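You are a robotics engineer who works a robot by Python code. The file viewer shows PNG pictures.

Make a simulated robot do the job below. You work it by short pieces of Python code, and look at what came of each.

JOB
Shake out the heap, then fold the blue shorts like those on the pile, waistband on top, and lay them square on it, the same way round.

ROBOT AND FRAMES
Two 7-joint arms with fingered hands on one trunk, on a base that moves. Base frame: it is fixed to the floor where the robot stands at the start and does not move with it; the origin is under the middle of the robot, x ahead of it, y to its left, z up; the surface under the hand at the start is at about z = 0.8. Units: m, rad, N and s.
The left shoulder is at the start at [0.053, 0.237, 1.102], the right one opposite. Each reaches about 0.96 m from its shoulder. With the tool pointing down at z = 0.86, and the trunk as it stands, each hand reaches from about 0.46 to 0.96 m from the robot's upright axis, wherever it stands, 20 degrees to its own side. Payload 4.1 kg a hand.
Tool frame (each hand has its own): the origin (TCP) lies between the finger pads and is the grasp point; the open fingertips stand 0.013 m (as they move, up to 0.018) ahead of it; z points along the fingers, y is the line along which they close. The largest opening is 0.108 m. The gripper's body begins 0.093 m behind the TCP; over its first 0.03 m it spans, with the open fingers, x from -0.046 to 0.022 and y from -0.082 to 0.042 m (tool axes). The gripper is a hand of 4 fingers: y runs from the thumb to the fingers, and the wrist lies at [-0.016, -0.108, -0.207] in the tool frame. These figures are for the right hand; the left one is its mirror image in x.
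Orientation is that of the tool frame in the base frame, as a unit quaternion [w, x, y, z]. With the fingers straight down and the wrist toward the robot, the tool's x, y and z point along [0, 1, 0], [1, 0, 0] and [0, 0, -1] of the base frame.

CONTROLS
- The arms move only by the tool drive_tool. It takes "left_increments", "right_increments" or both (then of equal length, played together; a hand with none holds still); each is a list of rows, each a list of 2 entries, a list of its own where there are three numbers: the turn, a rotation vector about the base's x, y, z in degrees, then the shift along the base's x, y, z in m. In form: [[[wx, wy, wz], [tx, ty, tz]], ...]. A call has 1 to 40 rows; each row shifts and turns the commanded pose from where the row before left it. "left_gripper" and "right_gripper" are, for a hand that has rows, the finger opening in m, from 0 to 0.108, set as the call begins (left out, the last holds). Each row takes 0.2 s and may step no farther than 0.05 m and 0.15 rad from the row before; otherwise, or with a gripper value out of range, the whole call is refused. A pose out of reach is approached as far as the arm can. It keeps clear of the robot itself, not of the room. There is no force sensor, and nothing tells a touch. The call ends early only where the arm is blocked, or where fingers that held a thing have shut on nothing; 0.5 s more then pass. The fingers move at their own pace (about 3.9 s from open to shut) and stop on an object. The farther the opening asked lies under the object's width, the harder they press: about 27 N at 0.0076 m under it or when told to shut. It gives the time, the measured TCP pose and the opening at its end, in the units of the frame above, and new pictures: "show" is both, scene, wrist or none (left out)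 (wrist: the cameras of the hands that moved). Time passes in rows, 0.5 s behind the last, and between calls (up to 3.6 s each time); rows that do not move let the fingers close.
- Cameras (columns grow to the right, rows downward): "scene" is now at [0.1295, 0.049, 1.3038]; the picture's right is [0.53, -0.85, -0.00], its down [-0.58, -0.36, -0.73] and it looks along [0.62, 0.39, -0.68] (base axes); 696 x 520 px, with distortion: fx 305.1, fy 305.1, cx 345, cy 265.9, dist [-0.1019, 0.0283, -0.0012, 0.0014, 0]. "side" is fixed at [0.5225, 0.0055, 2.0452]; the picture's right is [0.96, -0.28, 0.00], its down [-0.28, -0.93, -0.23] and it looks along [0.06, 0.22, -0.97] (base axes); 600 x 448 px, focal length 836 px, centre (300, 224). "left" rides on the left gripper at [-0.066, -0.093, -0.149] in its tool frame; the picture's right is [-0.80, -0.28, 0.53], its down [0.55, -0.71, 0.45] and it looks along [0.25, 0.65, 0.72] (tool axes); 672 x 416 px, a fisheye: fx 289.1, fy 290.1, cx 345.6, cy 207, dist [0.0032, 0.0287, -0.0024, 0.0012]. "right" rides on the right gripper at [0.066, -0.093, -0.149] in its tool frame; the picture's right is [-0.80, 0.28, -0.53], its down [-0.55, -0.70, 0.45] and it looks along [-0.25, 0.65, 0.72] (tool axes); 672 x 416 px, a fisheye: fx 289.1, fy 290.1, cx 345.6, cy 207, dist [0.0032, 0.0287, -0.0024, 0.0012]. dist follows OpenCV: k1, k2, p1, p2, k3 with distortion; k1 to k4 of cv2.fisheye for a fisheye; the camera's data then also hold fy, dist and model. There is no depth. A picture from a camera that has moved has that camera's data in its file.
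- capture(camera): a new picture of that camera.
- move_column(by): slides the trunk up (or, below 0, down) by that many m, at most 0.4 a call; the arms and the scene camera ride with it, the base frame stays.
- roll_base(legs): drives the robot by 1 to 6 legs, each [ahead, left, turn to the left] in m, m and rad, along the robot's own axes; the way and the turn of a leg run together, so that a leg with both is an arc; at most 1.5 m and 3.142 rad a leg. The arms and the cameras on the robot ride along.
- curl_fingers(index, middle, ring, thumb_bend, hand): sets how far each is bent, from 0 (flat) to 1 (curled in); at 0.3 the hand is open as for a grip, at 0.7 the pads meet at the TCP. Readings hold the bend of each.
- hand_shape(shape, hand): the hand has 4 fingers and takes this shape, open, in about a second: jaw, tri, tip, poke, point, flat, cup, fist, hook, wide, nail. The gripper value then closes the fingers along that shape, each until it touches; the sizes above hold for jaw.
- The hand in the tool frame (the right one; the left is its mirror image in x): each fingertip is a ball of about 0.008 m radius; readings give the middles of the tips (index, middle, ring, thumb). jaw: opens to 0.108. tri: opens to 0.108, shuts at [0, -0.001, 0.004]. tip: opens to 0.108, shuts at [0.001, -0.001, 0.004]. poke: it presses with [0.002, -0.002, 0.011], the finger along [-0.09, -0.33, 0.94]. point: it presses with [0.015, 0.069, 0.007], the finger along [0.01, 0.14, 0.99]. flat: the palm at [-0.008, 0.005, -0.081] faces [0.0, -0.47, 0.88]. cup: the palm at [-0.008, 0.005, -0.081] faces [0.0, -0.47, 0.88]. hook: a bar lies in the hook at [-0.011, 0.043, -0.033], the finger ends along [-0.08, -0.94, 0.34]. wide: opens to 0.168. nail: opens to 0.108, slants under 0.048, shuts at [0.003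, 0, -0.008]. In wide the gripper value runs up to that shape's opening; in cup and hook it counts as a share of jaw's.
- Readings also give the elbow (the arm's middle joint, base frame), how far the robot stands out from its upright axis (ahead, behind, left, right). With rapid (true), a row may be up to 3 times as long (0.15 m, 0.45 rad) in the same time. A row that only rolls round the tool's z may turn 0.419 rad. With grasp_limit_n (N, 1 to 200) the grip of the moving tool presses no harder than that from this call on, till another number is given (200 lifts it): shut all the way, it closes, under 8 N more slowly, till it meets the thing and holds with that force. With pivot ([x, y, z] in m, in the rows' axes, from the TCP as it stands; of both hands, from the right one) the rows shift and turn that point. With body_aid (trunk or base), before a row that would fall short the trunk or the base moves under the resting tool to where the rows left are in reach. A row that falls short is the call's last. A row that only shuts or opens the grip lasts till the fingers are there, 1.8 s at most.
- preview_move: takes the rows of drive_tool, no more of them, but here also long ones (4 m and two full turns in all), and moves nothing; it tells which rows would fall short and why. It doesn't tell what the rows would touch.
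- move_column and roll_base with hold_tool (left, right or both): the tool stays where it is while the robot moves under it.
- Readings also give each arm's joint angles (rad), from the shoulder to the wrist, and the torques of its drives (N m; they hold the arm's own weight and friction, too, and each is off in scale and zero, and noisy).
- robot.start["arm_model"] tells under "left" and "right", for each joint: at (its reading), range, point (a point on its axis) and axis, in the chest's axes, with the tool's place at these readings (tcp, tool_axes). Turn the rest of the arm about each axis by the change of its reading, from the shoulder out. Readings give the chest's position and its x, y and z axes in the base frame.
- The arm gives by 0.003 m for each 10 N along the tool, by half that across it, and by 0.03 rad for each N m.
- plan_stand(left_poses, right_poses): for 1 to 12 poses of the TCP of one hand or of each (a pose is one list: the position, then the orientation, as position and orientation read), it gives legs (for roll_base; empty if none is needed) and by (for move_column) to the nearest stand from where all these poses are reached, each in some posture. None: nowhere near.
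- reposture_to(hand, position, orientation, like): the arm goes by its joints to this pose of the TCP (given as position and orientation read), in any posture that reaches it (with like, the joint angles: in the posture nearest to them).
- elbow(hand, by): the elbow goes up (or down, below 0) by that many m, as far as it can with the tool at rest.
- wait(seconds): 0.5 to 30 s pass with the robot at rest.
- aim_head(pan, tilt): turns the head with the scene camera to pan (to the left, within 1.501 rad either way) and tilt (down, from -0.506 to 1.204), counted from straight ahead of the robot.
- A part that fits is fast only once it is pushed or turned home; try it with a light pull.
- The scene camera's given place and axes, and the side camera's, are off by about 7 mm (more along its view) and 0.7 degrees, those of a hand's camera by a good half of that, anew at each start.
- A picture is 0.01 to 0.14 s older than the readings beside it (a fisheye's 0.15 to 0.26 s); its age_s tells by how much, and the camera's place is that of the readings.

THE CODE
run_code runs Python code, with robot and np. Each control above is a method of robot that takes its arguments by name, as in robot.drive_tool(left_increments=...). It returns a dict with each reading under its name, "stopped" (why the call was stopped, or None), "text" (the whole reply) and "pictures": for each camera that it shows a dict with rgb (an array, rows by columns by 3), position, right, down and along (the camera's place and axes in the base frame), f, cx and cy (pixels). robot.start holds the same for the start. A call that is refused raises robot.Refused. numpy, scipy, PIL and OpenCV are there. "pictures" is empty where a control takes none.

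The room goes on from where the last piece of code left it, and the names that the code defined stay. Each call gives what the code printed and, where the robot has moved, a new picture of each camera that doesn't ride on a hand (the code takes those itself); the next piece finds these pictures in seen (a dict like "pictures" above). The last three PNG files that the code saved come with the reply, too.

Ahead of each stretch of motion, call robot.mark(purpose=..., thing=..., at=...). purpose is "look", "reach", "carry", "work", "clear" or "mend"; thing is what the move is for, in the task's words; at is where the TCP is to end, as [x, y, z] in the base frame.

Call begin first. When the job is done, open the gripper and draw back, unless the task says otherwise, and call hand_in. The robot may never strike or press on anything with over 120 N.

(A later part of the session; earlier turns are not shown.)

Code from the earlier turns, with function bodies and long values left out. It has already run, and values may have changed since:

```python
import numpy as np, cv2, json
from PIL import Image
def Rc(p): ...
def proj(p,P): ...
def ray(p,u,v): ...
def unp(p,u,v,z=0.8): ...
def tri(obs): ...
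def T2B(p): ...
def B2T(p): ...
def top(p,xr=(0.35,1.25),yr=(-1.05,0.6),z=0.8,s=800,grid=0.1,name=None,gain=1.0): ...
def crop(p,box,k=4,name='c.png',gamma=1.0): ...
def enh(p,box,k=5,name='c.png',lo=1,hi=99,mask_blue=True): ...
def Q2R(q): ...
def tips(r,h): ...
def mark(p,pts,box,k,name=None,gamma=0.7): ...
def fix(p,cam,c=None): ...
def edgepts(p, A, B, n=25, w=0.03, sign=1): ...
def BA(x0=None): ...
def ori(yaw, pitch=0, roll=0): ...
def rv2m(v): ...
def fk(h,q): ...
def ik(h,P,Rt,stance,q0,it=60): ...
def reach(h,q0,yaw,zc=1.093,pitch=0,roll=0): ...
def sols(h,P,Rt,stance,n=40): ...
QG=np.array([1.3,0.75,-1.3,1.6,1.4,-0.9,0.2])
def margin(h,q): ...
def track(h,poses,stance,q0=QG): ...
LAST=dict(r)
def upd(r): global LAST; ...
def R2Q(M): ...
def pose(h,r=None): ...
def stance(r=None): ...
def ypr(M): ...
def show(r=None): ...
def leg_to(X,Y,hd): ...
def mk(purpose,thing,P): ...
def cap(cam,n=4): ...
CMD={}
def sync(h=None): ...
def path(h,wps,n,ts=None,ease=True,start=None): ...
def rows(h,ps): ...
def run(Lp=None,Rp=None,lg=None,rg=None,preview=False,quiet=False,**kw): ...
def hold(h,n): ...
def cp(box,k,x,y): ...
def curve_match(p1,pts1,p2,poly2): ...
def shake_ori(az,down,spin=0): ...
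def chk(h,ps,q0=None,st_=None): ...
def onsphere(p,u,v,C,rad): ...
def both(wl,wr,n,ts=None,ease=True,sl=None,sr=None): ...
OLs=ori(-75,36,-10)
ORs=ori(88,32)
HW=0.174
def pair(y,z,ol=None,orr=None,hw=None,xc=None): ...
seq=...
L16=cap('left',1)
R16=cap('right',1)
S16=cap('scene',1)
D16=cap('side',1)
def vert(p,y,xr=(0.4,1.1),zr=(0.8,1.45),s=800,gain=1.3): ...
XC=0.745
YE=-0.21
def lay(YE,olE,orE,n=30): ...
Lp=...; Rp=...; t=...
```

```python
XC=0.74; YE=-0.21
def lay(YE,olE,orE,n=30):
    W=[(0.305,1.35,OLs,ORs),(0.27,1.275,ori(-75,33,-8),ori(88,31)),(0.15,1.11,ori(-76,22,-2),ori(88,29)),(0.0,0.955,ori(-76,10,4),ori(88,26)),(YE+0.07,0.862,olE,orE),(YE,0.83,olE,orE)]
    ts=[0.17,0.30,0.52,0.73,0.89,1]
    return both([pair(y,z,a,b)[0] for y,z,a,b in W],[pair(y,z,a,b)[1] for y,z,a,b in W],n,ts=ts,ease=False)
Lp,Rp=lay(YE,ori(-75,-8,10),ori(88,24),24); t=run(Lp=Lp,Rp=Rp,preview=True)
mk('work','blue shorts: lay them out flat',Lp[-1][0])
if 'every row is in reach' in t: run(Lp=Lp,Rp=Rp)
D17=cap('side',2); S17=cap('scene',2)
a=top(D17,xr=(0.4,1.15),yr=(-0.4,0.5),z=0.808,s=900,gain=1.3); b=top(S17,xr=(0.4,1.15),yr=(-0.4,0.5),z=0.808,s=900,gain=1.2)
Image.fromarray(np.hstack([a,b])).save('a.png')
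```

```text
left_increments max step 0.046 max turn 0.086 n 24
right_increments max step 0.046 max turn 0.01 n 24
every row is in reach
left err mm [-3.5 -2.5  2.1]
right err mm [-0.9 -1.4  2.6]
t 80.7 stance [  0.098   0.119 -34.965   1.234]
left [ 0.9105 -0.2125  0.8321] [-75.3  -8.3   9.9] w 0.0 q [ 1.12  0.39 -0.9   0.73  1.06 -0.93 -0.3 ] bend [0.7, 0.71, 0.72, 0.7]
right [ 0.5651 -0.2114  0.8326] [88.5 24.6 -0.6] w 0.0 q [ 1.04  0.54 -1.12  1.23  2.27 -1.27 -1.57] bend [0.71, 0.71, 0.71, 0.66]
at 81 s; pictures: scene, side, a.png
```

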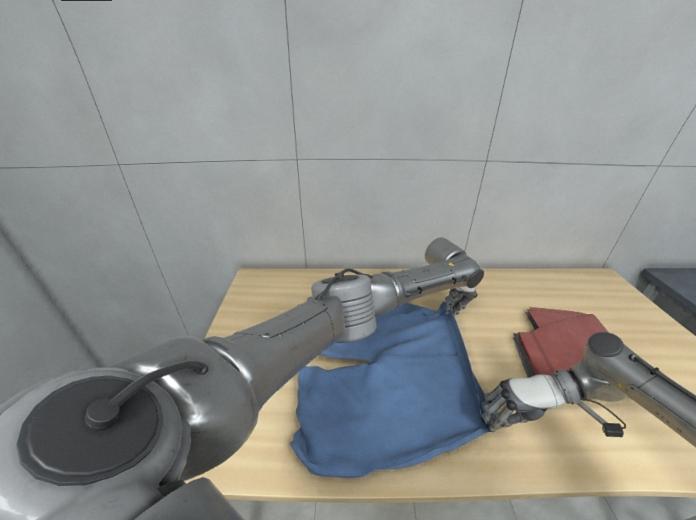

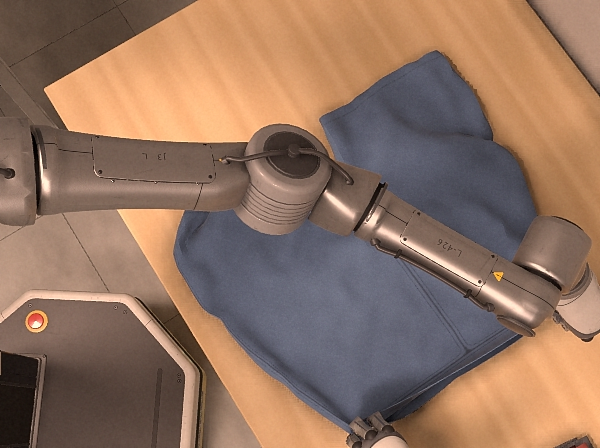

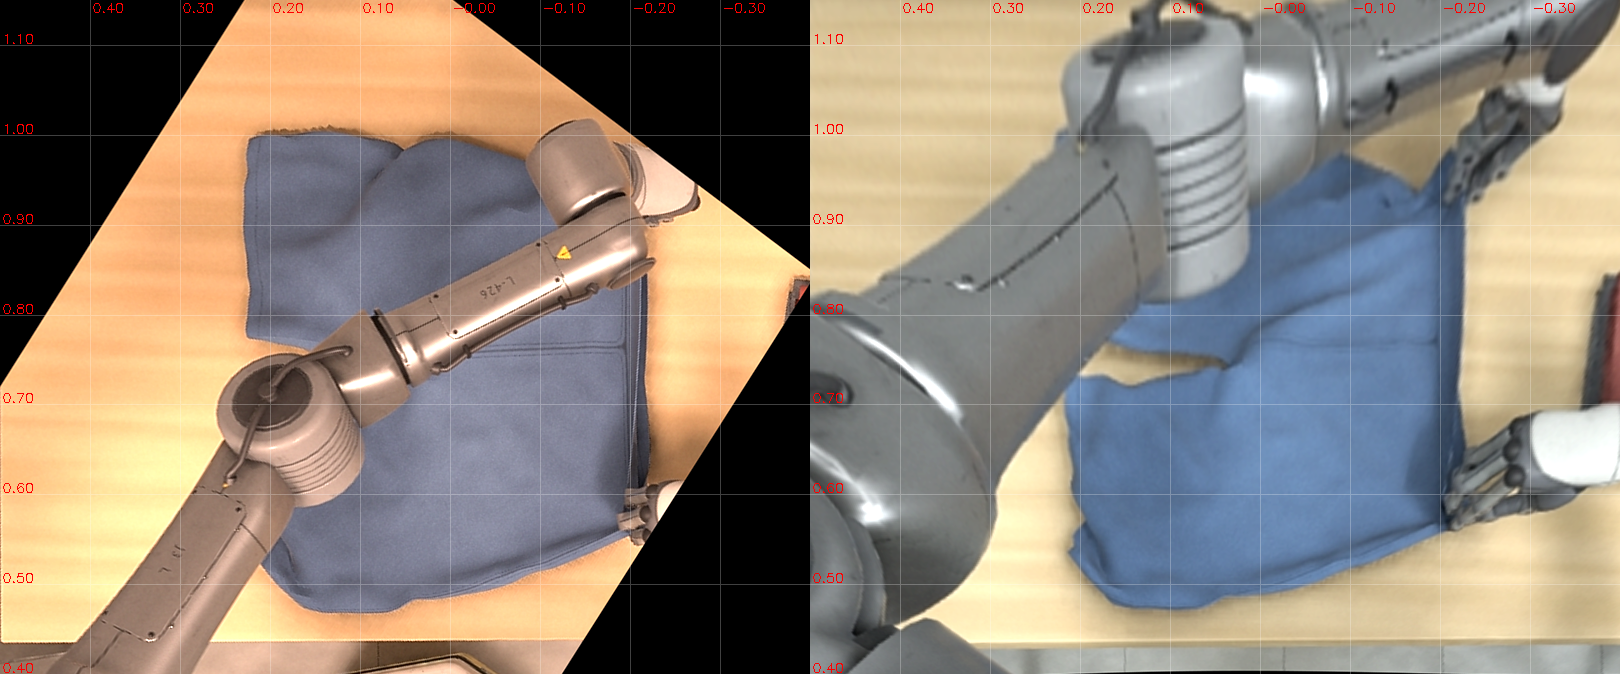

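```python
L17=cap('left',3); R17=cap('right',3); S17=cap('scene',4); D17=cap('side',4)
Image.fromarray(np.vstack([L17['rgb'],R17['rgb']])).resize((1344,1664),Image.LANCZOS).save('a.png')
enh(S17,(280,280,520,490),6,'b.png')
Image.fromarray(np.hstack([enh(D17,(160,190,340,400),4,None),enh(D17,(310,40,550,250),4,None)])).save('c.png')
```

```text
at 81 s; pictures: a.png, b.png, c.png
```

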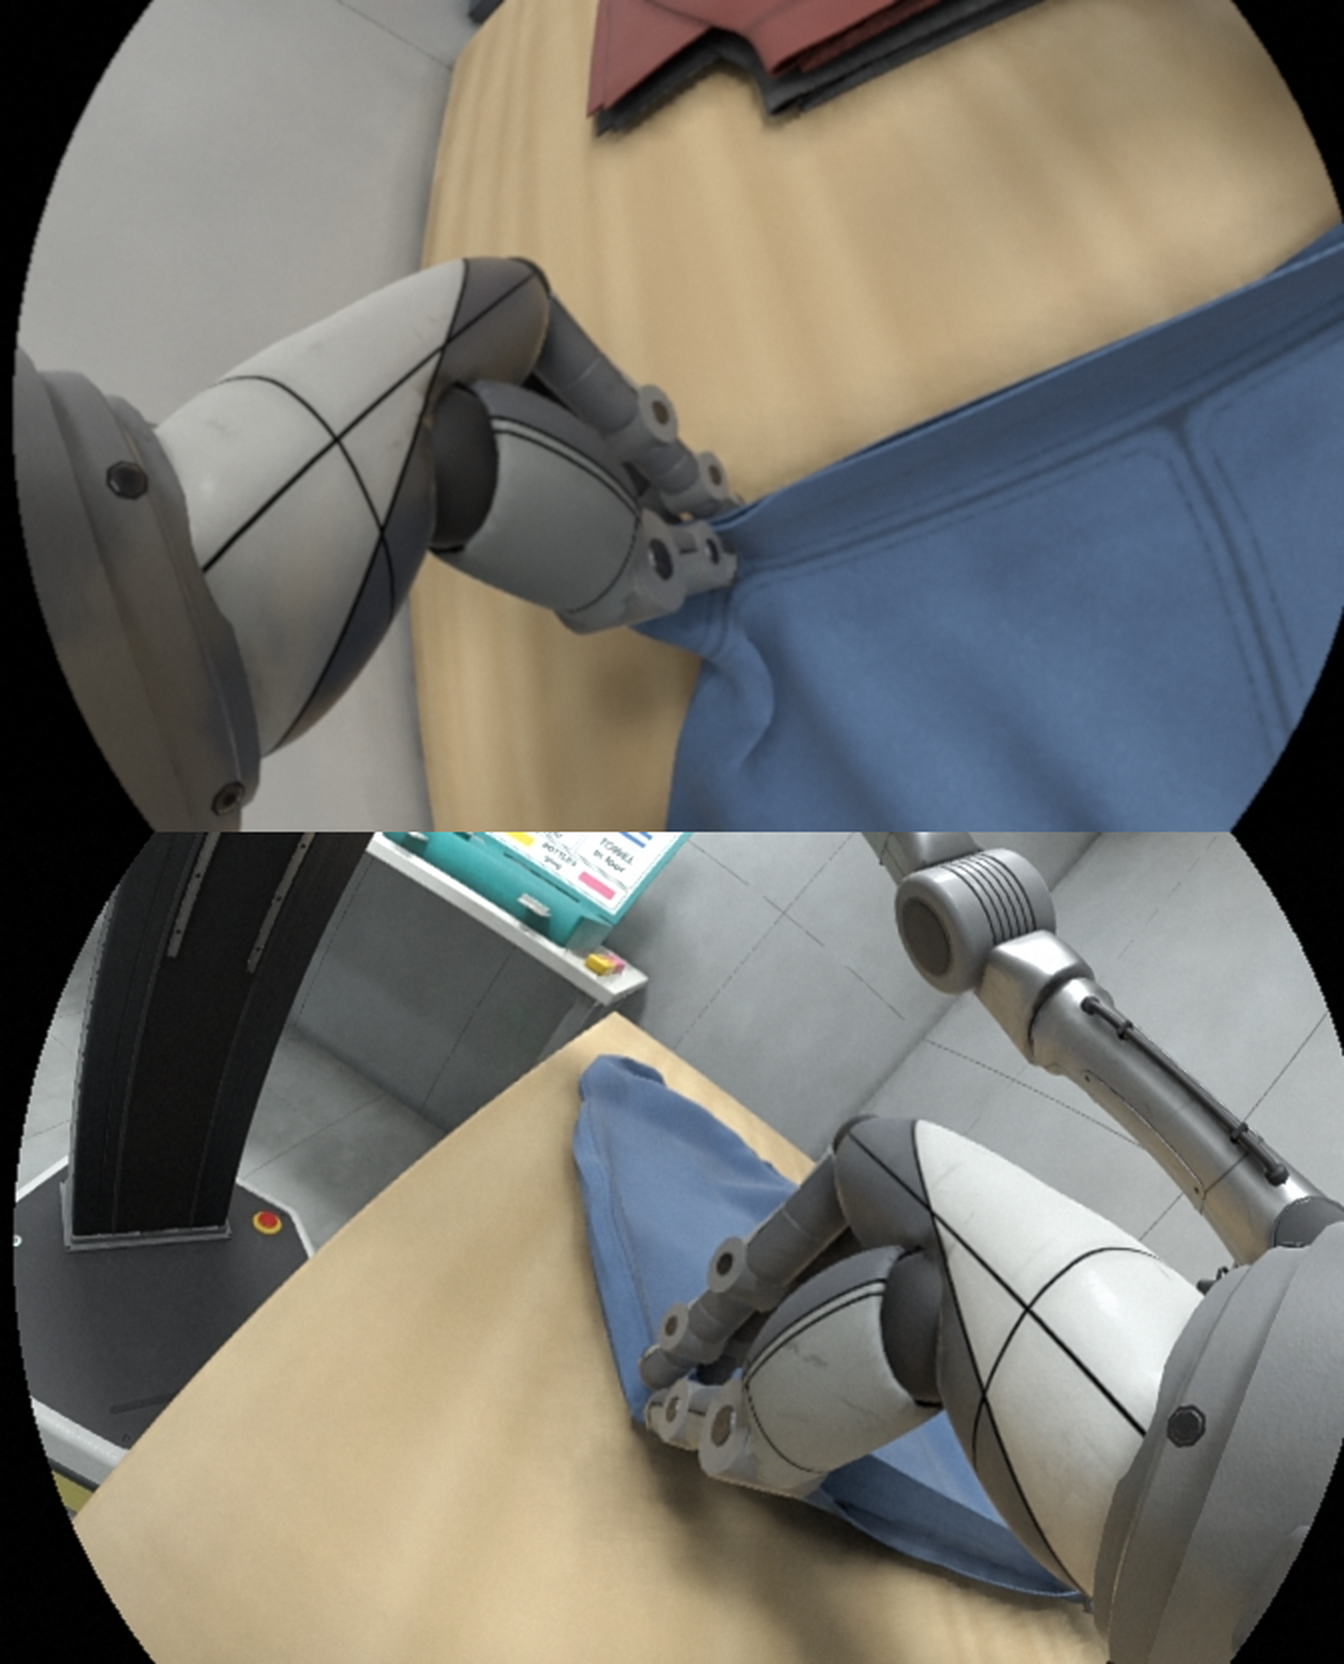

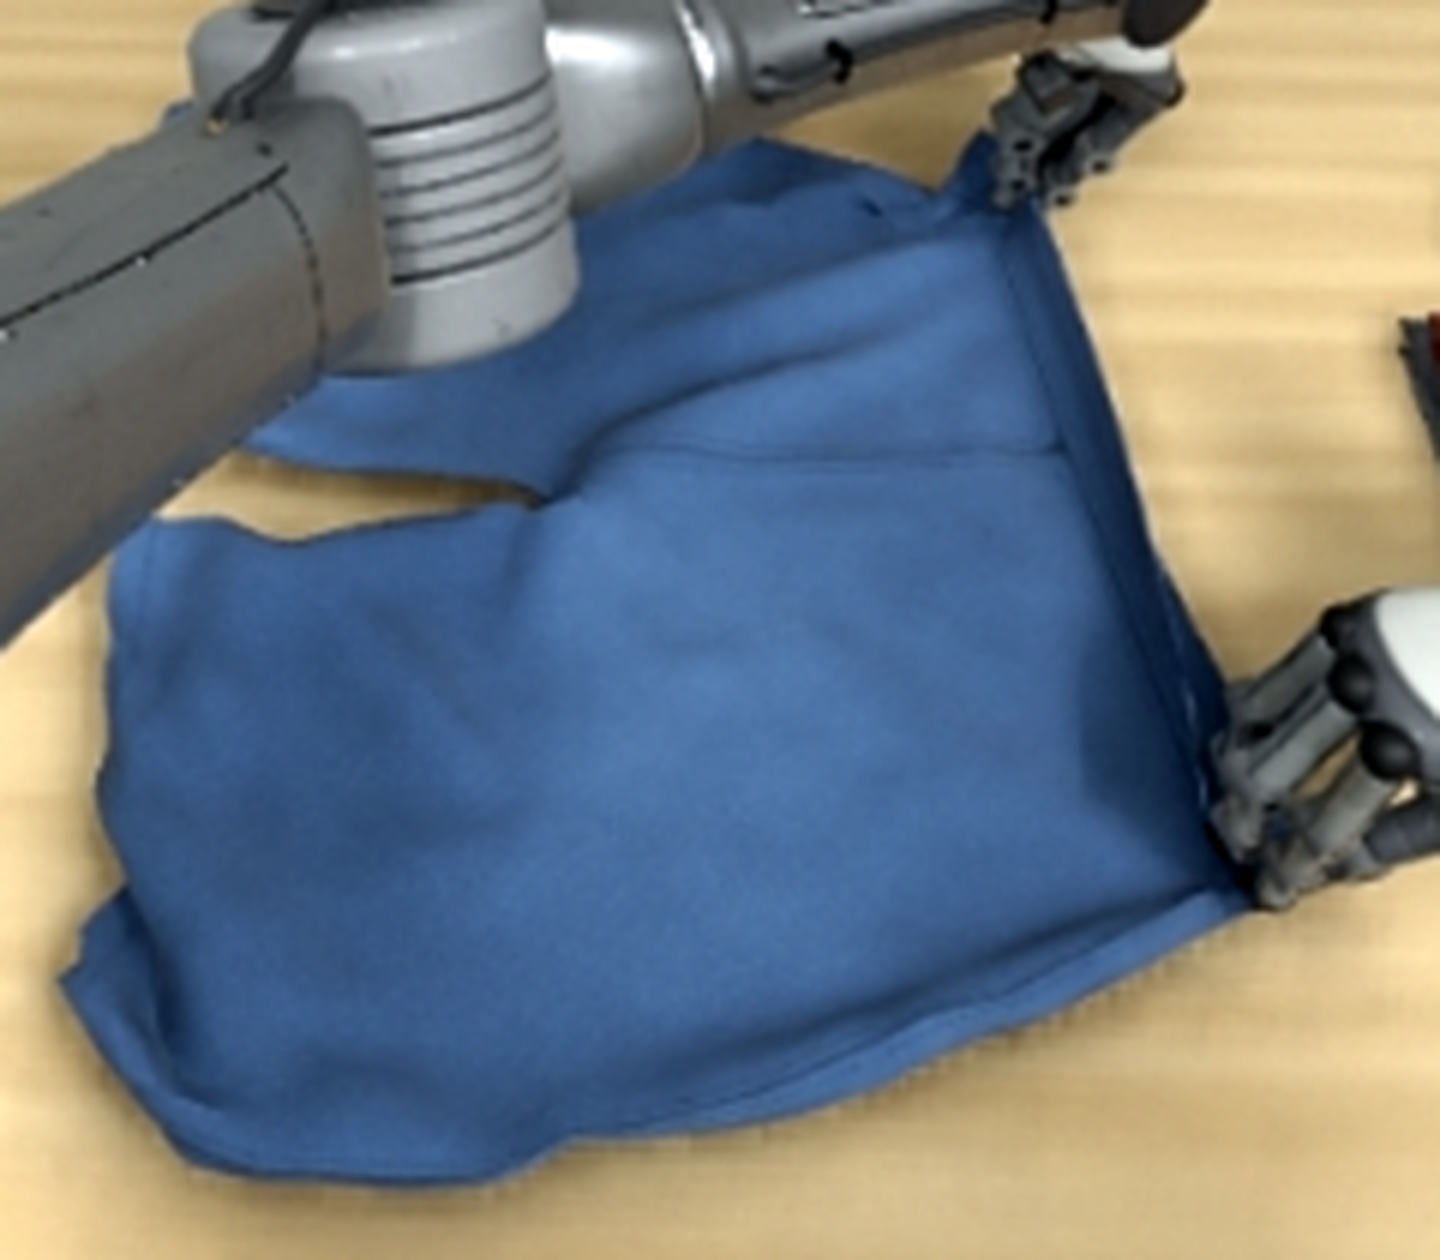

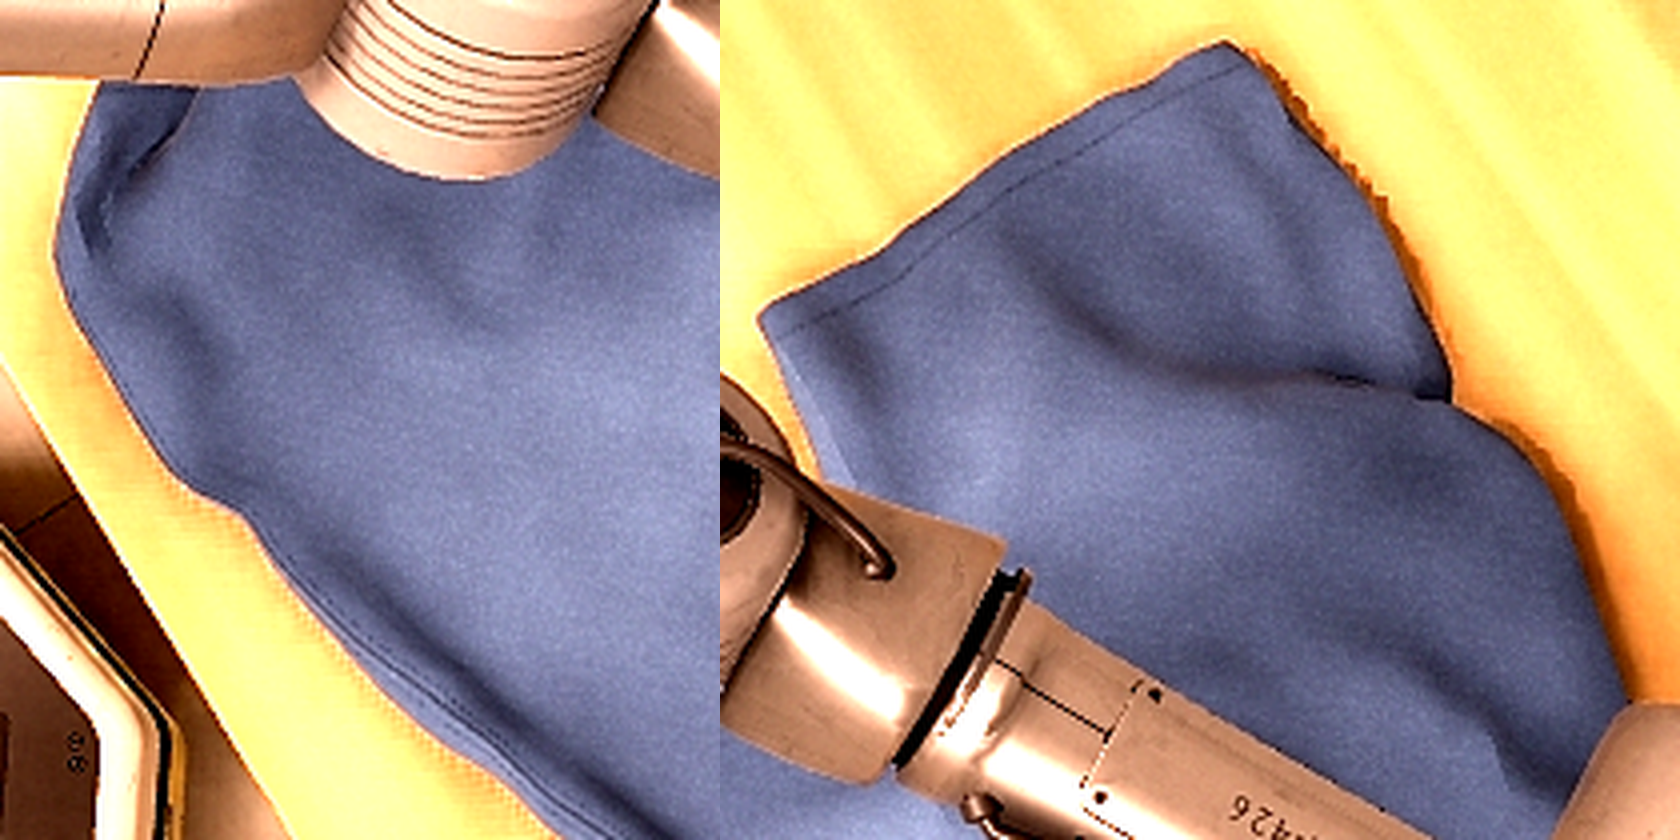

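```python
mk('clear','blue shorts',(0.92,0.2,1.0))
pl_,ml_=CMD['left']; pr_,mr_=CMD['right']
Lp,Rp=both([(pl_+[0,-0.012,-0.006],ml_)],[(pr_+[0,-0.012,-0.006],mr_)],2)
run(Lp=Lp,Rp=Rp,quiet=True)
pl_,ml_=CMD['left']; pr_,mr_=CMD['right']
Lp=hold('left',4)+path('left',[(pl_+[0,-0.015,0.025],ml_),(pl_+[-0.01,-0.015,0.10],ml_)],6)
Rp=hold('right',4)+path('right',[(pr_+[0,-0.015,0.025],mr_),(pr_+[0,-0.03,0.10],ori(80,15))],6)
t=run(Lp=Lp,Rp=Rp,preview=True)
if 'every row is in reach' in t: run(Lp=Lp,Rp=Rp,lg=0.055,rg=0.055)
L18=cap('left',2); R18=cap('right',2)
Image.fromarray(np.vstack([L18['rgb'],R18['rgb']])).resize((1008,1248),Image.LANCZOS).save('a.png')
```

```text
left_increments max step 0.022 max turn 0.0 n 10
right_increments max step 0.022 max turn 0.06 n 10
every row is in reach
left err mm [-1.7  0.4  2.5]
right err mm [-1.1  0.4  1.2]
t 85.9 stance [  0.098   0.119 -34.965   1.234]
left [ 0.9023 -0.2366  0.9265] [-75.3  -8.    9.9] w 0.0558 q [ 1.15  0.37 -0.65  0.86  0.87 -1.18 -0.27] bend [0.5, 0.5, 0.5, 0.49]
right [ 0.5649 -0.2516  0.9252] [80.5 15.2  0.2] w 0.0555 q [ 1.19  0.74 -1.16  1.52  2.22 -1.13 -1.26] bend [0.49, 0.5, 0.5, 0.51]
at 86 s; pictures: scene, side, a.png
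```

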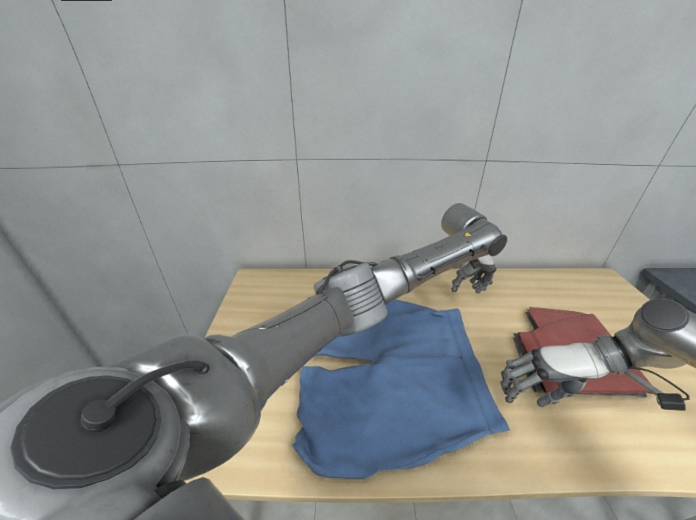

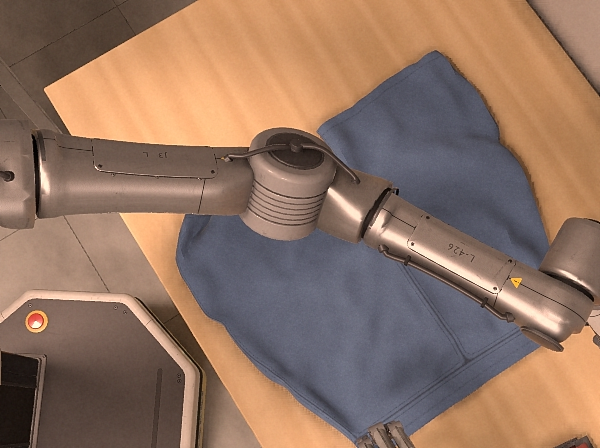

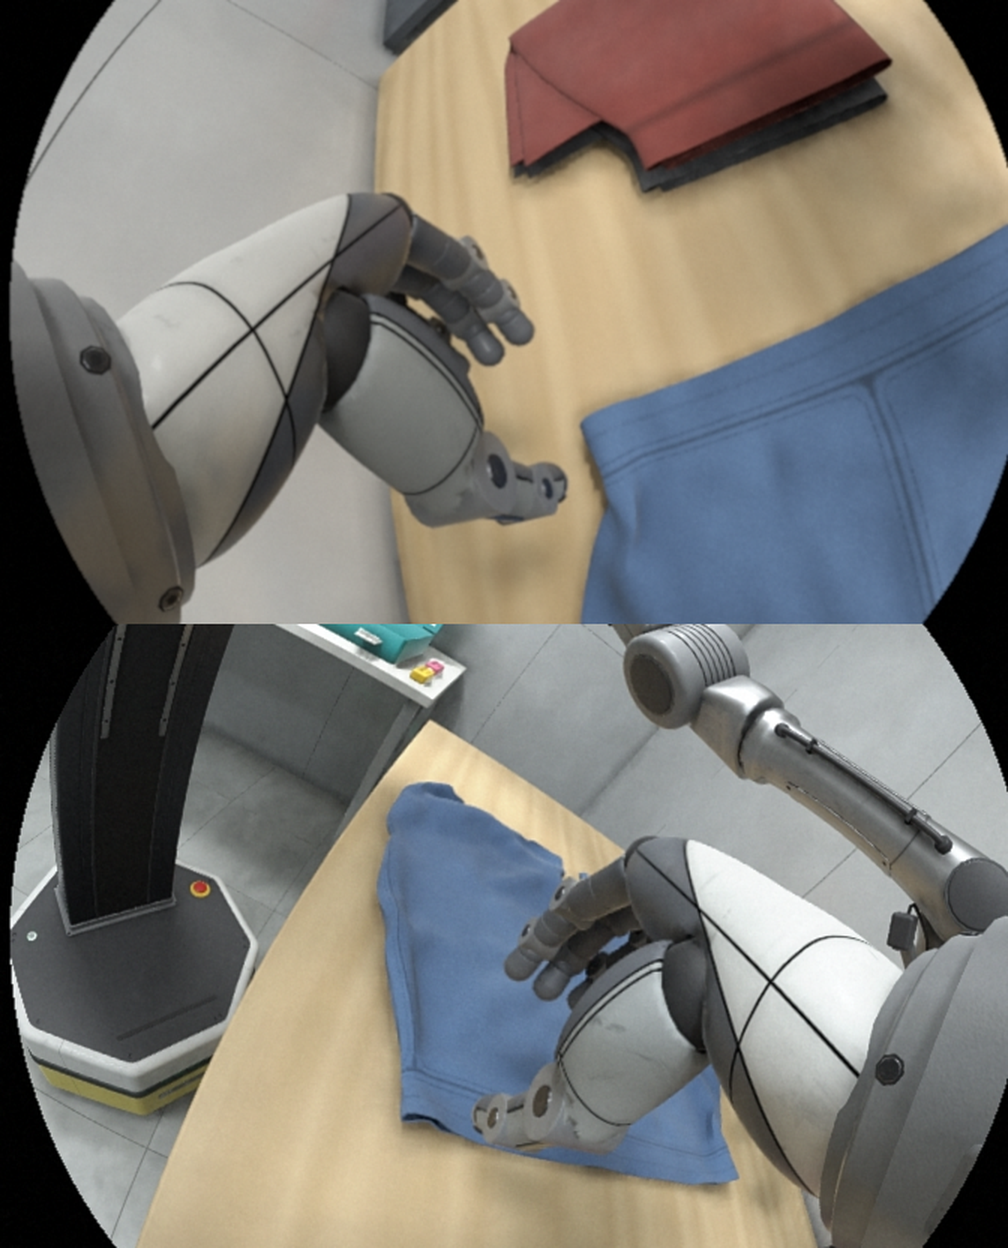

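```python
D18=cap('side',4); S18=cap('scene',4)
def tv(p,z=0.808,xr=(0.42,1.1),yr=(-0.32,0.32),s=1250,grid=0.05):
    im=top(p,xr=xr,yr=yr,z=z,s=s,grid=0); a=im.astype(float); m=(a[...,2]>a[...,0]*1.05)&(a.mean(-1)>25)
    if m.sum()>500:
        l,h=np.percentile(a.mean(-1)[m],[2,98]); l*=0.6; h*=1.3; im=np.ascontiguousarray((np.clip((a-l)/(h-l),0,1)*255).astype(np.uint8))
    H,W=im.shape[:2]; ov=im.copy()
    for x in np.arange(np.ceil(xr[0]/grid)*grid,xr[1],grid):
        r=int((xr[1]-x)*s); cv2.line(ov,(0,r),(W,r),(255,255,255),1)
    for y in np.arange(np.ceil(yr[0]/grid)*grid,yr[1],grid):
        c=int((yr[1]-y)*s); cv2.line(ov,(c,0),(c,H),(255,255,255),1)
    im=cv2.addWeighted(im,0.82,ov,0.18,0)
    for x in np.arange(np.ceil(xr[0]/grid)*grid,xr[1],grid): cv2.putText(im,'%.2f'%x,(2,int((xr[1]-x)*s)+4),0,0.42,(255,0,0),1)
    for y in np.arange(np.ceil(yr[0]/grid)*grid,yr[1],grid): cv2.putText(im,'%.2f'%y,(int((yr[1]-y)*s)-16,12),0,0.42,(255,0,0),1)
    return im
def sv(ims,name='a.png'): Image.fromarray(np.hstack(ims)).save(name)
sv([tv(D18),tv(S18)],'a.png'); sv([tv(L18),tv(R18)],'b.png')
```

```text
at 86 s; pictures: a.png, b.png
```

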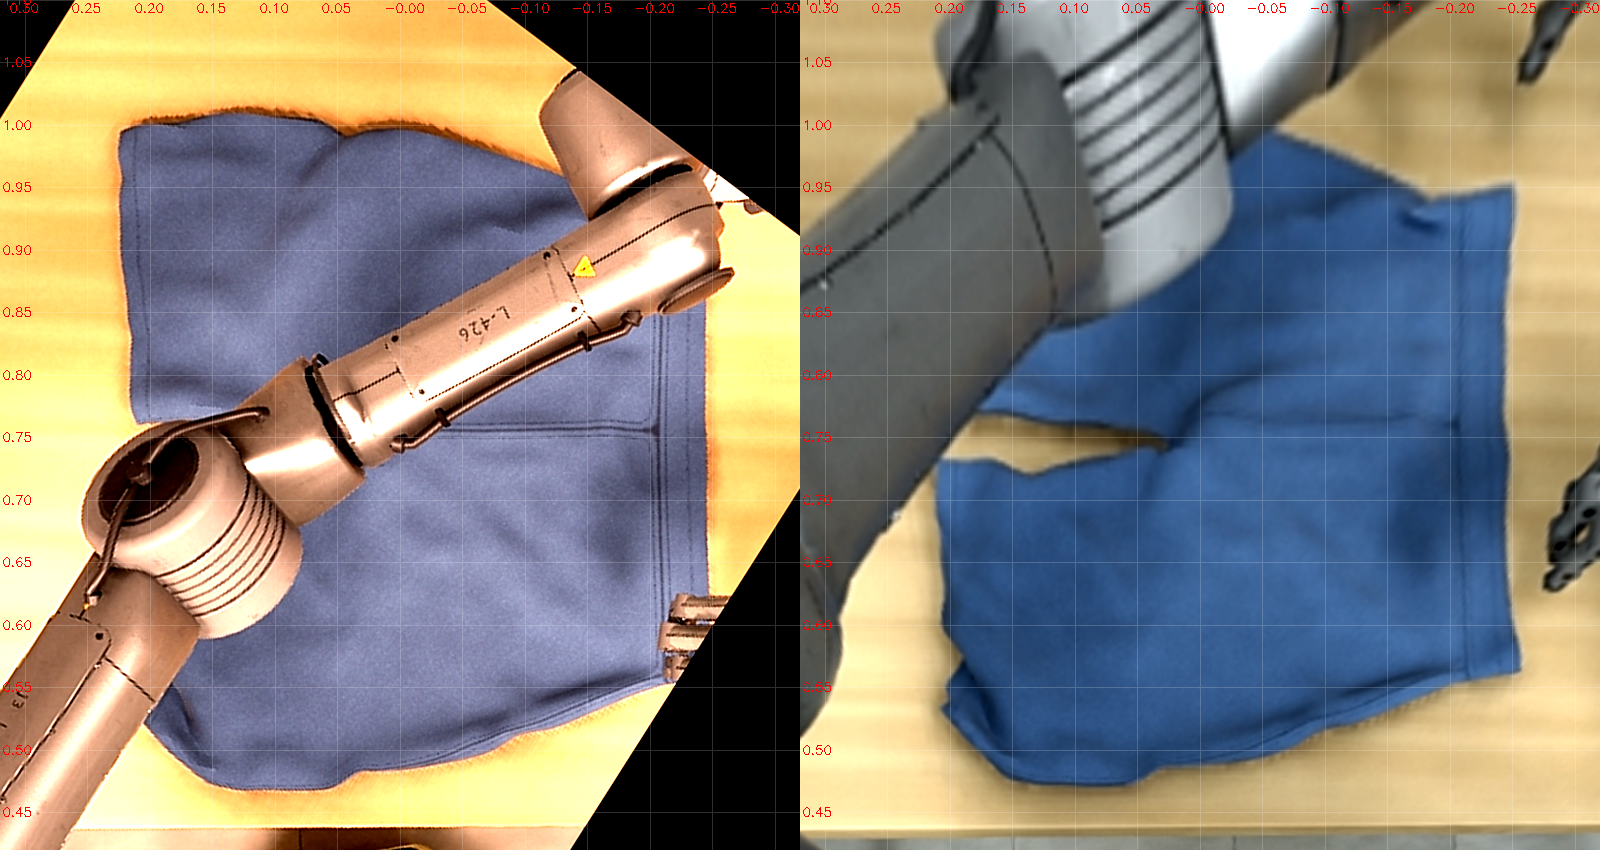

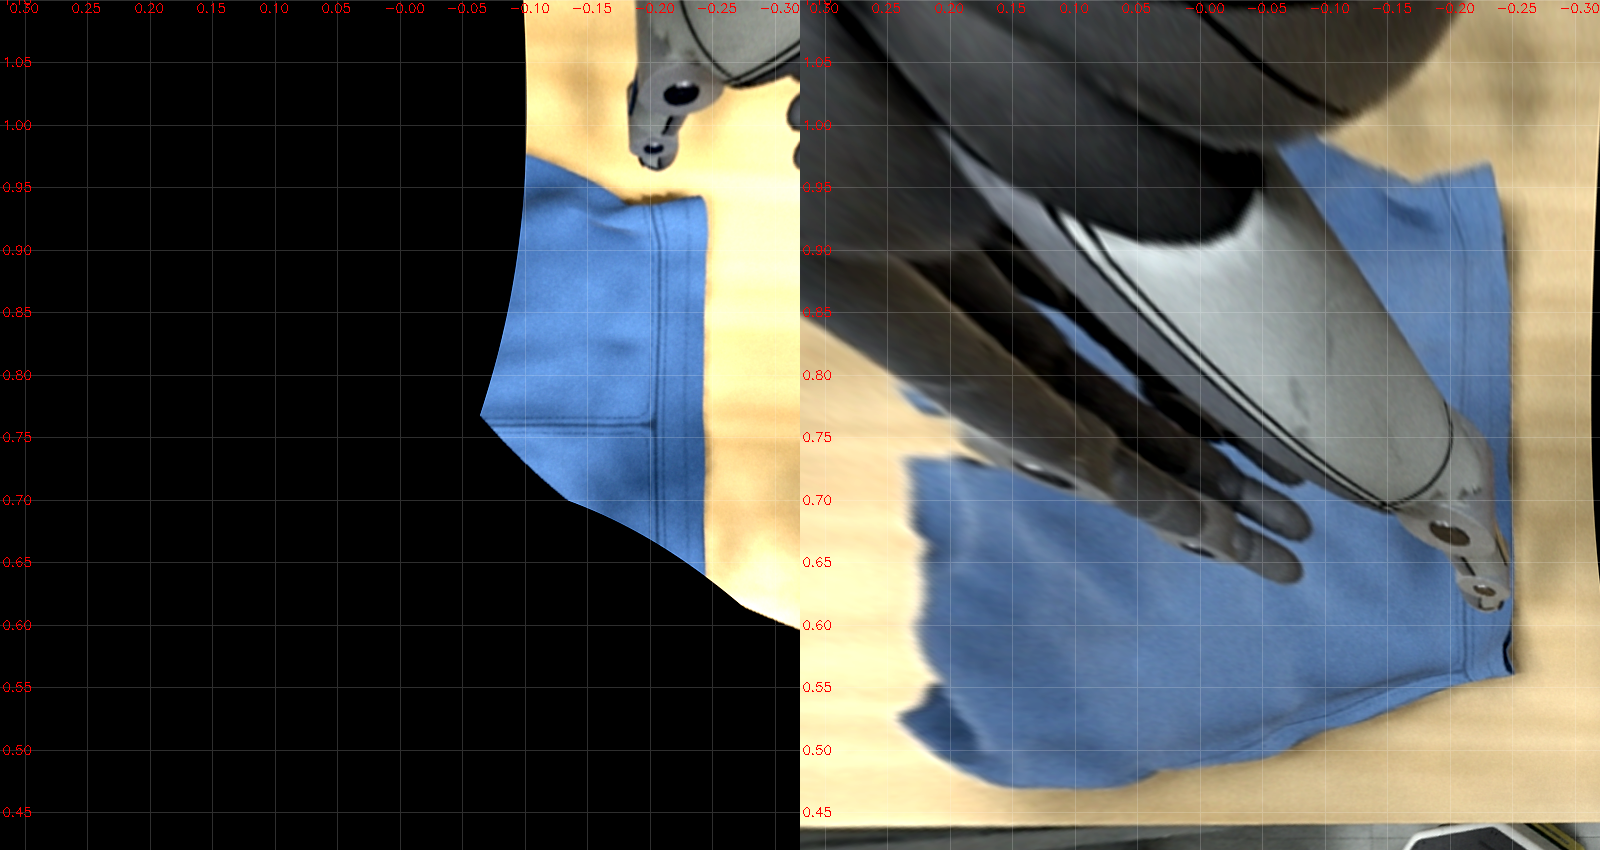

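```python
def resync(h):
    # take over the steady offset between told and measured pose
    CMD[h]=(pose(h)[0],CMD[h][1])
resync('left'); resync('right')
PF=np.array([0.986,0.198,0.8125]); OF=ori(0)
Lp=path('left',[((0.93,-0.02,0.95),ori(-40,0,5)),(PF+[-0.005,-0.02,0.085],ori(-5)),(PF+[0,0,0.04],OF)],16)
t=run(Lp=Lp,preview=True)
mk('reach','blue shorts, far hem corner',PF)
if 'every row is in reach' in t: run(Lp=Lp,lg=0.044)
D19=cap('side',4); S19=cap('scene',4); L19=cap('left',3)
sv([tv(D19),tv(S19)],'a.png'); Image.fromarray(L19['rgb']).resize((1344,832),Image.LANCZOS).save('b.png')
```

```text
left_increments max step 0.042 max turn 0.112 n 16
every row is in reach
left err mm [-0.2  1.4  0.6]
t 89.5 stance [  0.098   0.119 -34.965   1.234]
left [0.9858 0.1994 0.8531] [-0.2 -0.  -0.2] w 0.0432 q [ 0.41  0.76 -0.14  1.43  0.36 -1.28  0.76] bend [0.54, 0.54, 0.54, 0.54]
right [ 0.5656 -0.2508  0.9252] [80.5 15.1  0.2] w 0.0555 q [ 1.19  0.74 -1.16  1.51  2.22 -1.13 -1.26] bend [0.49, 0.5, 0.5, 0.51]
at 89 s; pictures: scene, side, a.png, b.png
```

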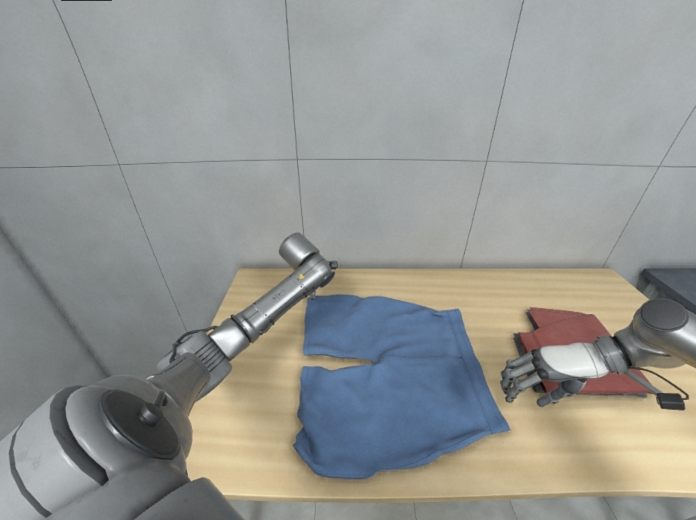

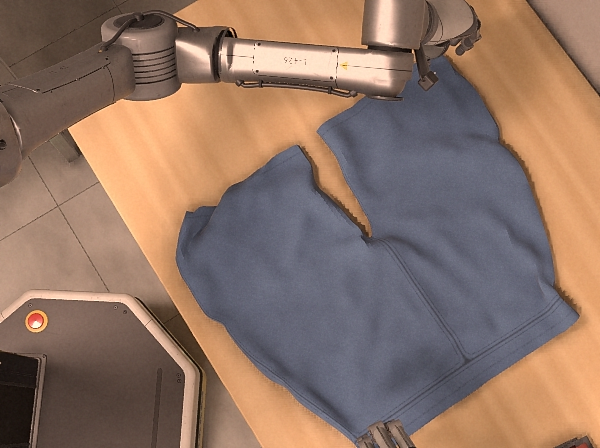

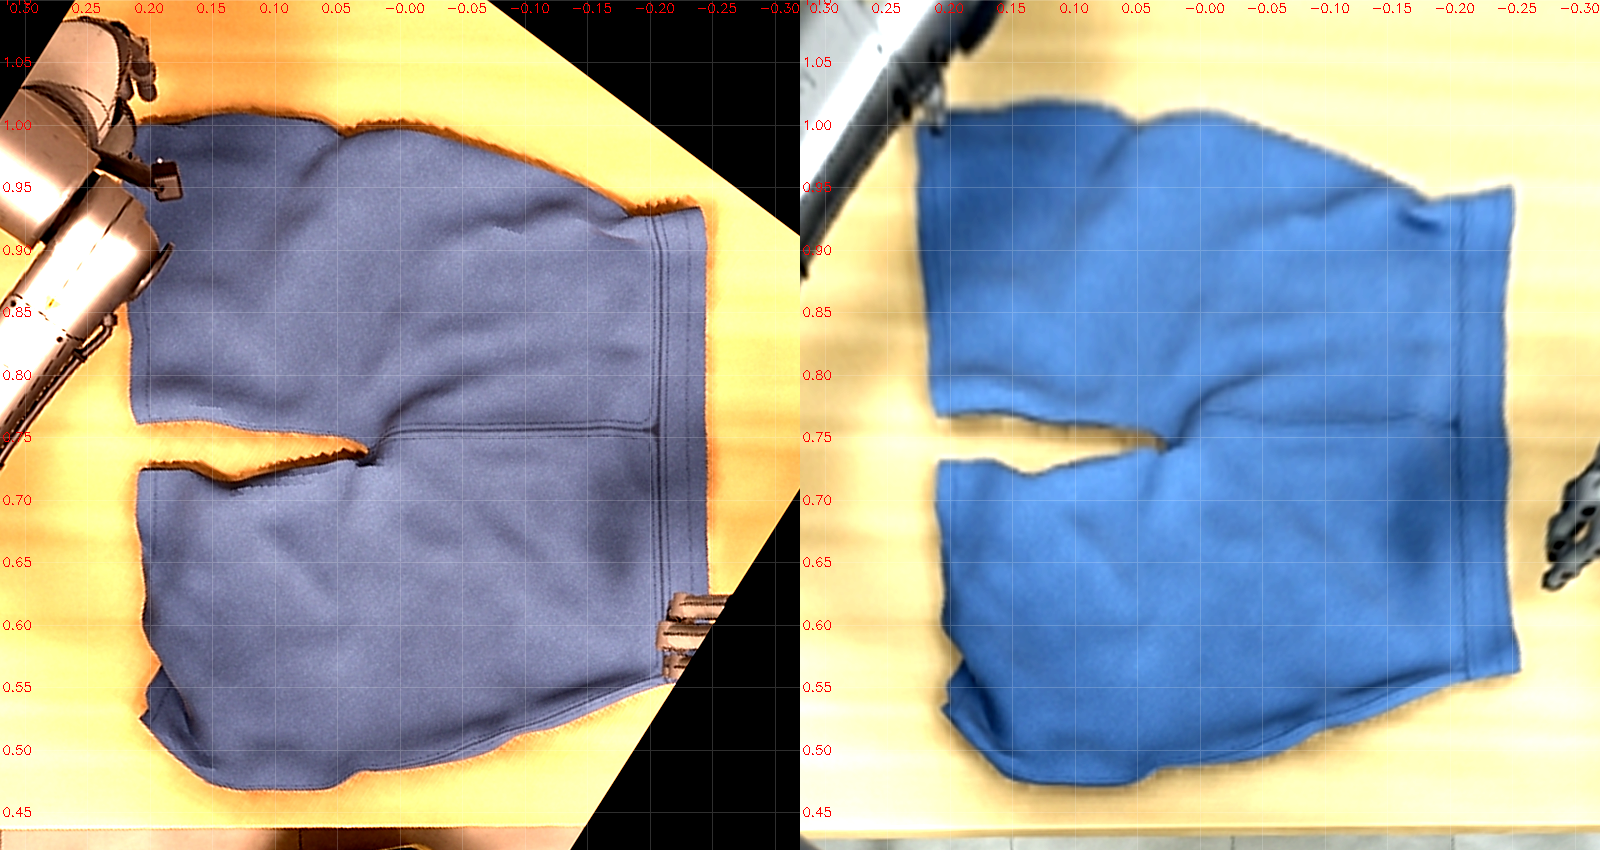

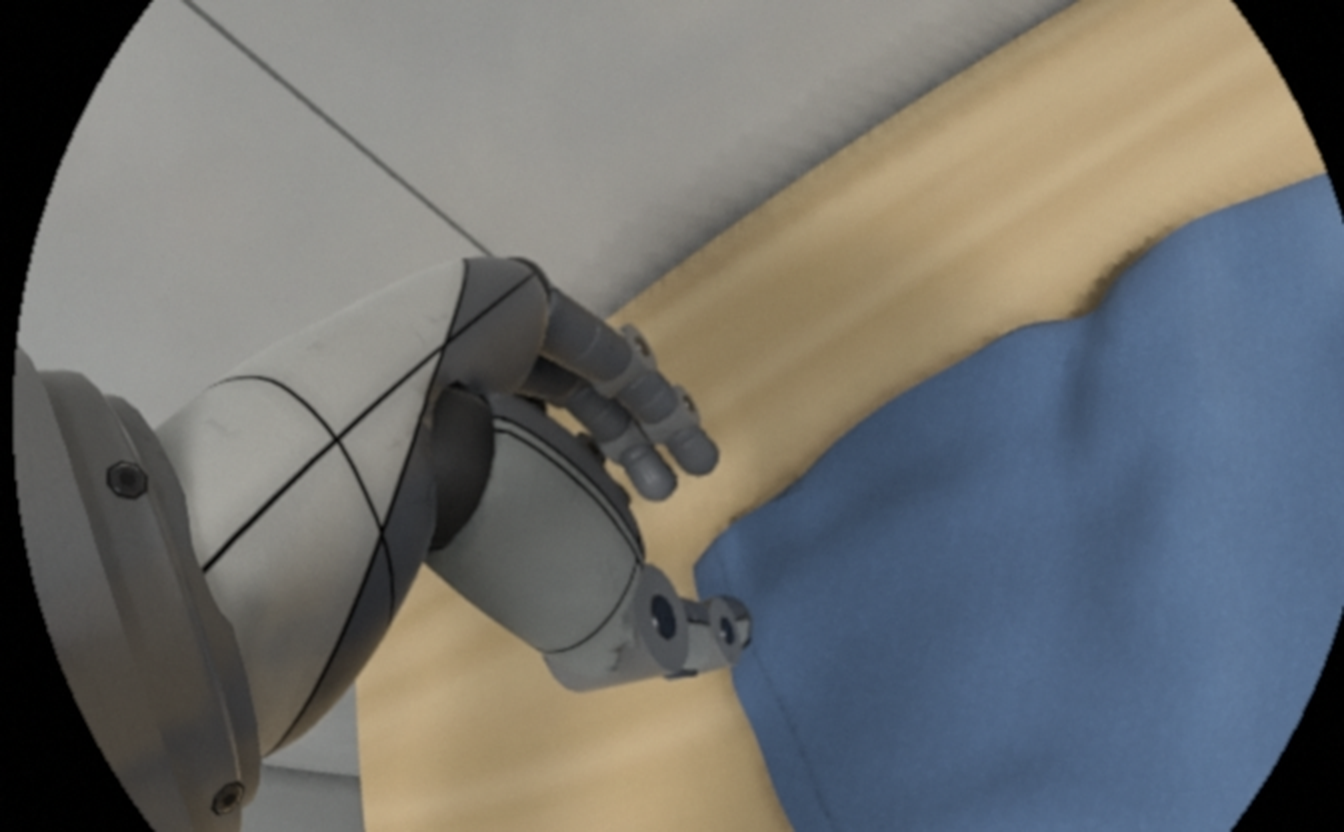

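```python
for uv in((347,284),(367,259),(398,240)): print(B2T(unp(L19,*uv,0.812)).round(4))
PF=np.array([0.990,0.199,0.8118])
run(Lp=path('left',[(PF+[0,0,0.012],OF),(PF,OF)],5)); print(LAST['left_fingertips'])
La=cap('left',1)
run(Lp=hold('left',7),lg=0.0); print(LAST['left_fingertips'])
Lb=cap('left',1)
sv([crop(La,(270,170,470,390),4,None,0.8),crop(Lb,(270,170,470,390),4,None,0.8)])
```

```text
[0.9972 0.2235 0.812 ]
[1.0075 0.2001 0.812 ]
[1.0072 0.1712 0.812 ]
left err mm [-0.4  1.6  3.6]
t 91.0 stance [  0.098   0.119 -34.965   1.234]
left [0.9896 0.2006 0.8154] [-0.2 -0.  -0.2] w 0.0441 q [ 0.41  0.72 -0.16  1.34  0.33 -1.18  0.76] bend [0.54, 0.54, 0.54, 0.53]
right [ 0.5648 -0.2508  0.9255] [80.5 15.1  0.2] w 0.0555 q [ 1.19  0.74 -1.16  1.51  2.22 -1.13 -1.26] bend [0.49, 0.5, 0.5, 0.51]
[[-0.0075, 0.0292, 0.0046], [0.0104, 0.0288, 0.0039], [0.0277, 0.0302, -0.0002], [0.0025, -0.0287, 0.0032]]
left err mm [-0.2  1.3  4.7]
t 94.9 stance [  0.098   0.119 -34.965   1.234]
left [0.9898 0.2003 0.8165] [-0.2  0.1 -0.2] w 0.0 q [ 0.41  0.72 -0.16  1.34  0.33 -1.18  0.76] bend [0.7, 0.72, 0.72, 0.67]
right [ 0.5646 -0.2509  0.9255] [80.5 15.1  0.2] w 0.0555 q [ 1.19  0.74 -1.16  1.51  2.22 -1.13 -1.26] bend [0.49, 0.5, 0.5, 0.51]
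[[-0.0083, 0.0014, 0.0044], [0.0148, -0.0014, 0.0035], [0.0275, -0.0014, 0.0], [-0.0004, -0.0131, 0.0028]]
at 95 s; pictures: scene, side, a.png
```

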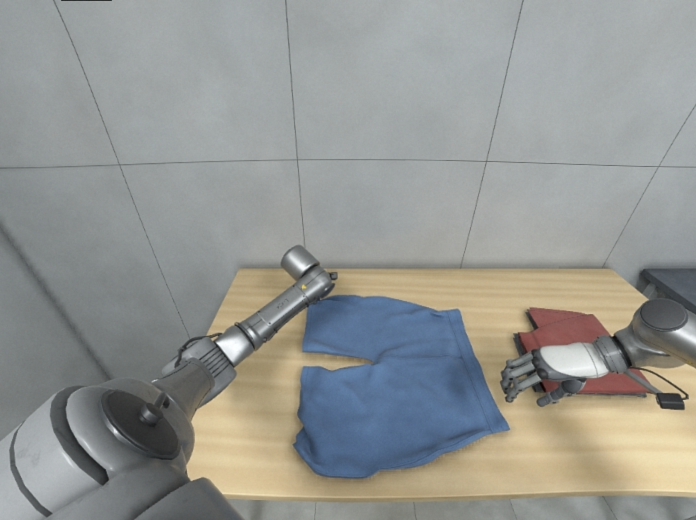

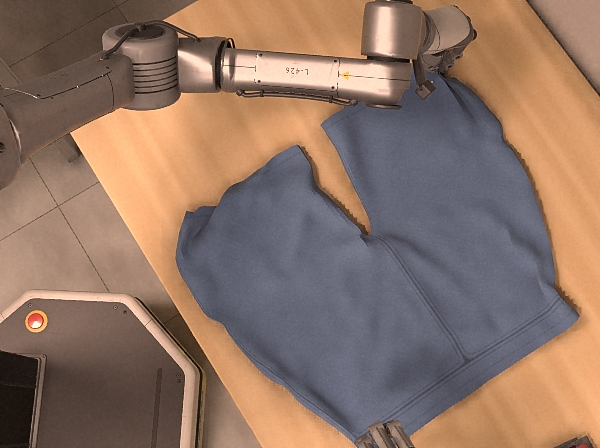

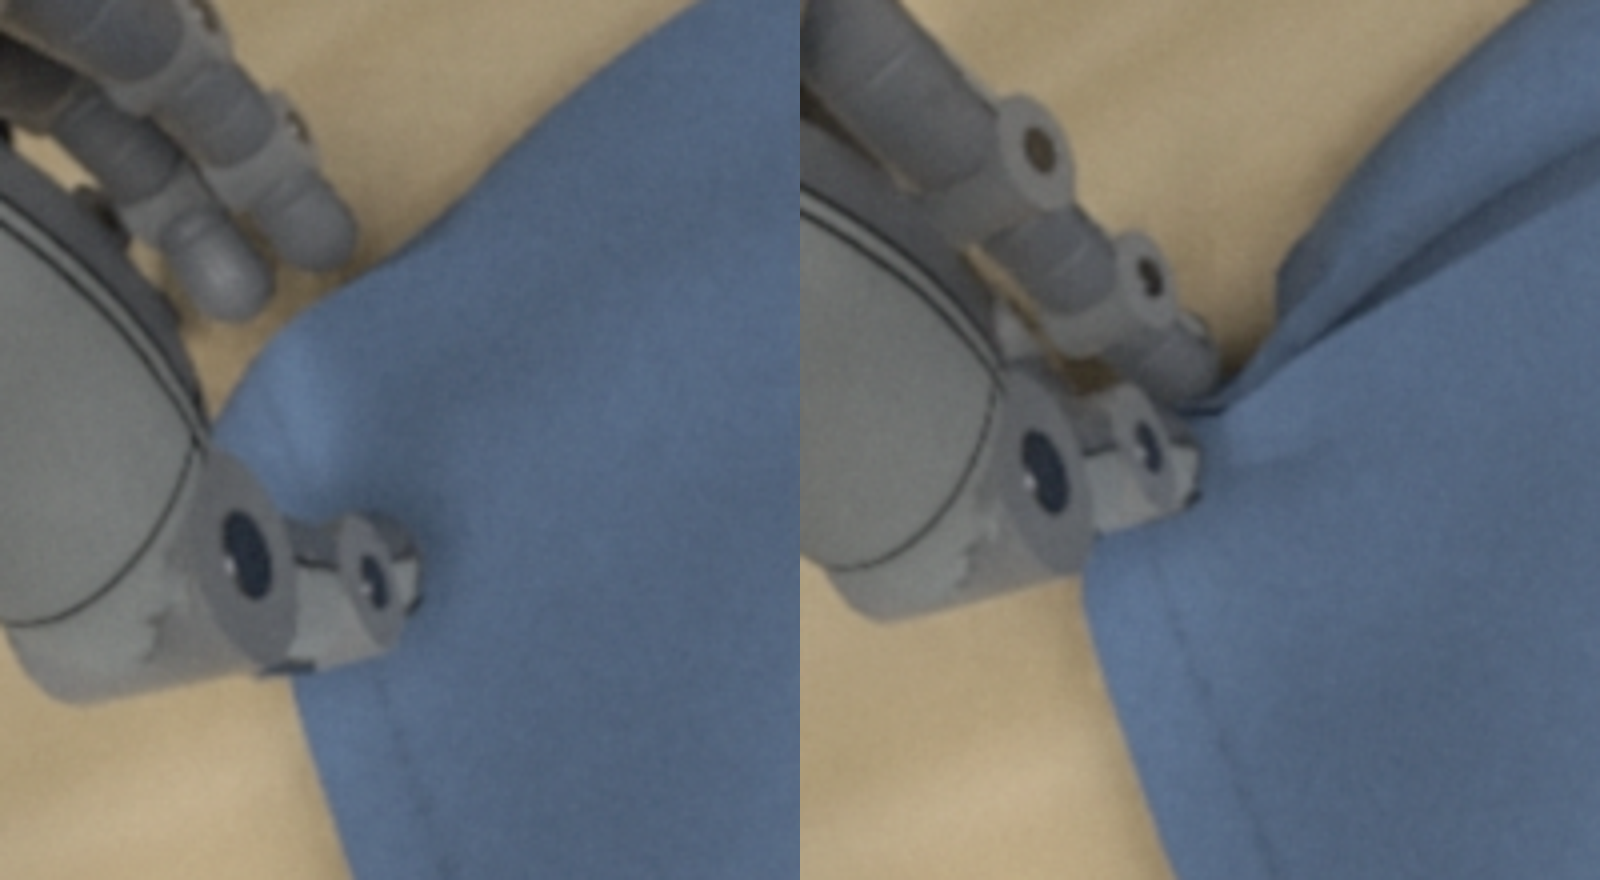

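```python
P1=PF+[0.022,0.010,0.016]
mk('work','blue shorts: smooth the far leg',P1)
run(Lp=path('left',[(PF+[0.006,0.002,0.016],OF),(P1,OF)],5))
D20=cap('side',3); L20=cap('left',2)
sv([tv(D20),crop(L20,(250,0,672,416),2,None,0.8)[:832].repeat(1,0) if False else tv(L20)],'a.png')
```

```text
left err mm [-0.1 -0.1  0.1]
t 97.1 stance [  0.098   0.119 -34.965   1.234]
left [1.0119 0.2089 0.8279] [-0.2 -0.  -0.2] w 0.0 q [ 0.46  0.74 -0.16  1.27  0.37 -1.17  0.72] bend [0.7, 0.72, 0.72, 0.68]
right [ 0.5654 -0.2508  0.9253] [80.5 15.1  0.2] w 0.0555 q [ 1.19  0.74 -1.16  1.51  2.22 -1.13 -1.26] bend [0.49, 0.5, 0.5, 0.51]
at 97 s; pictures: scene, side, a.png
```

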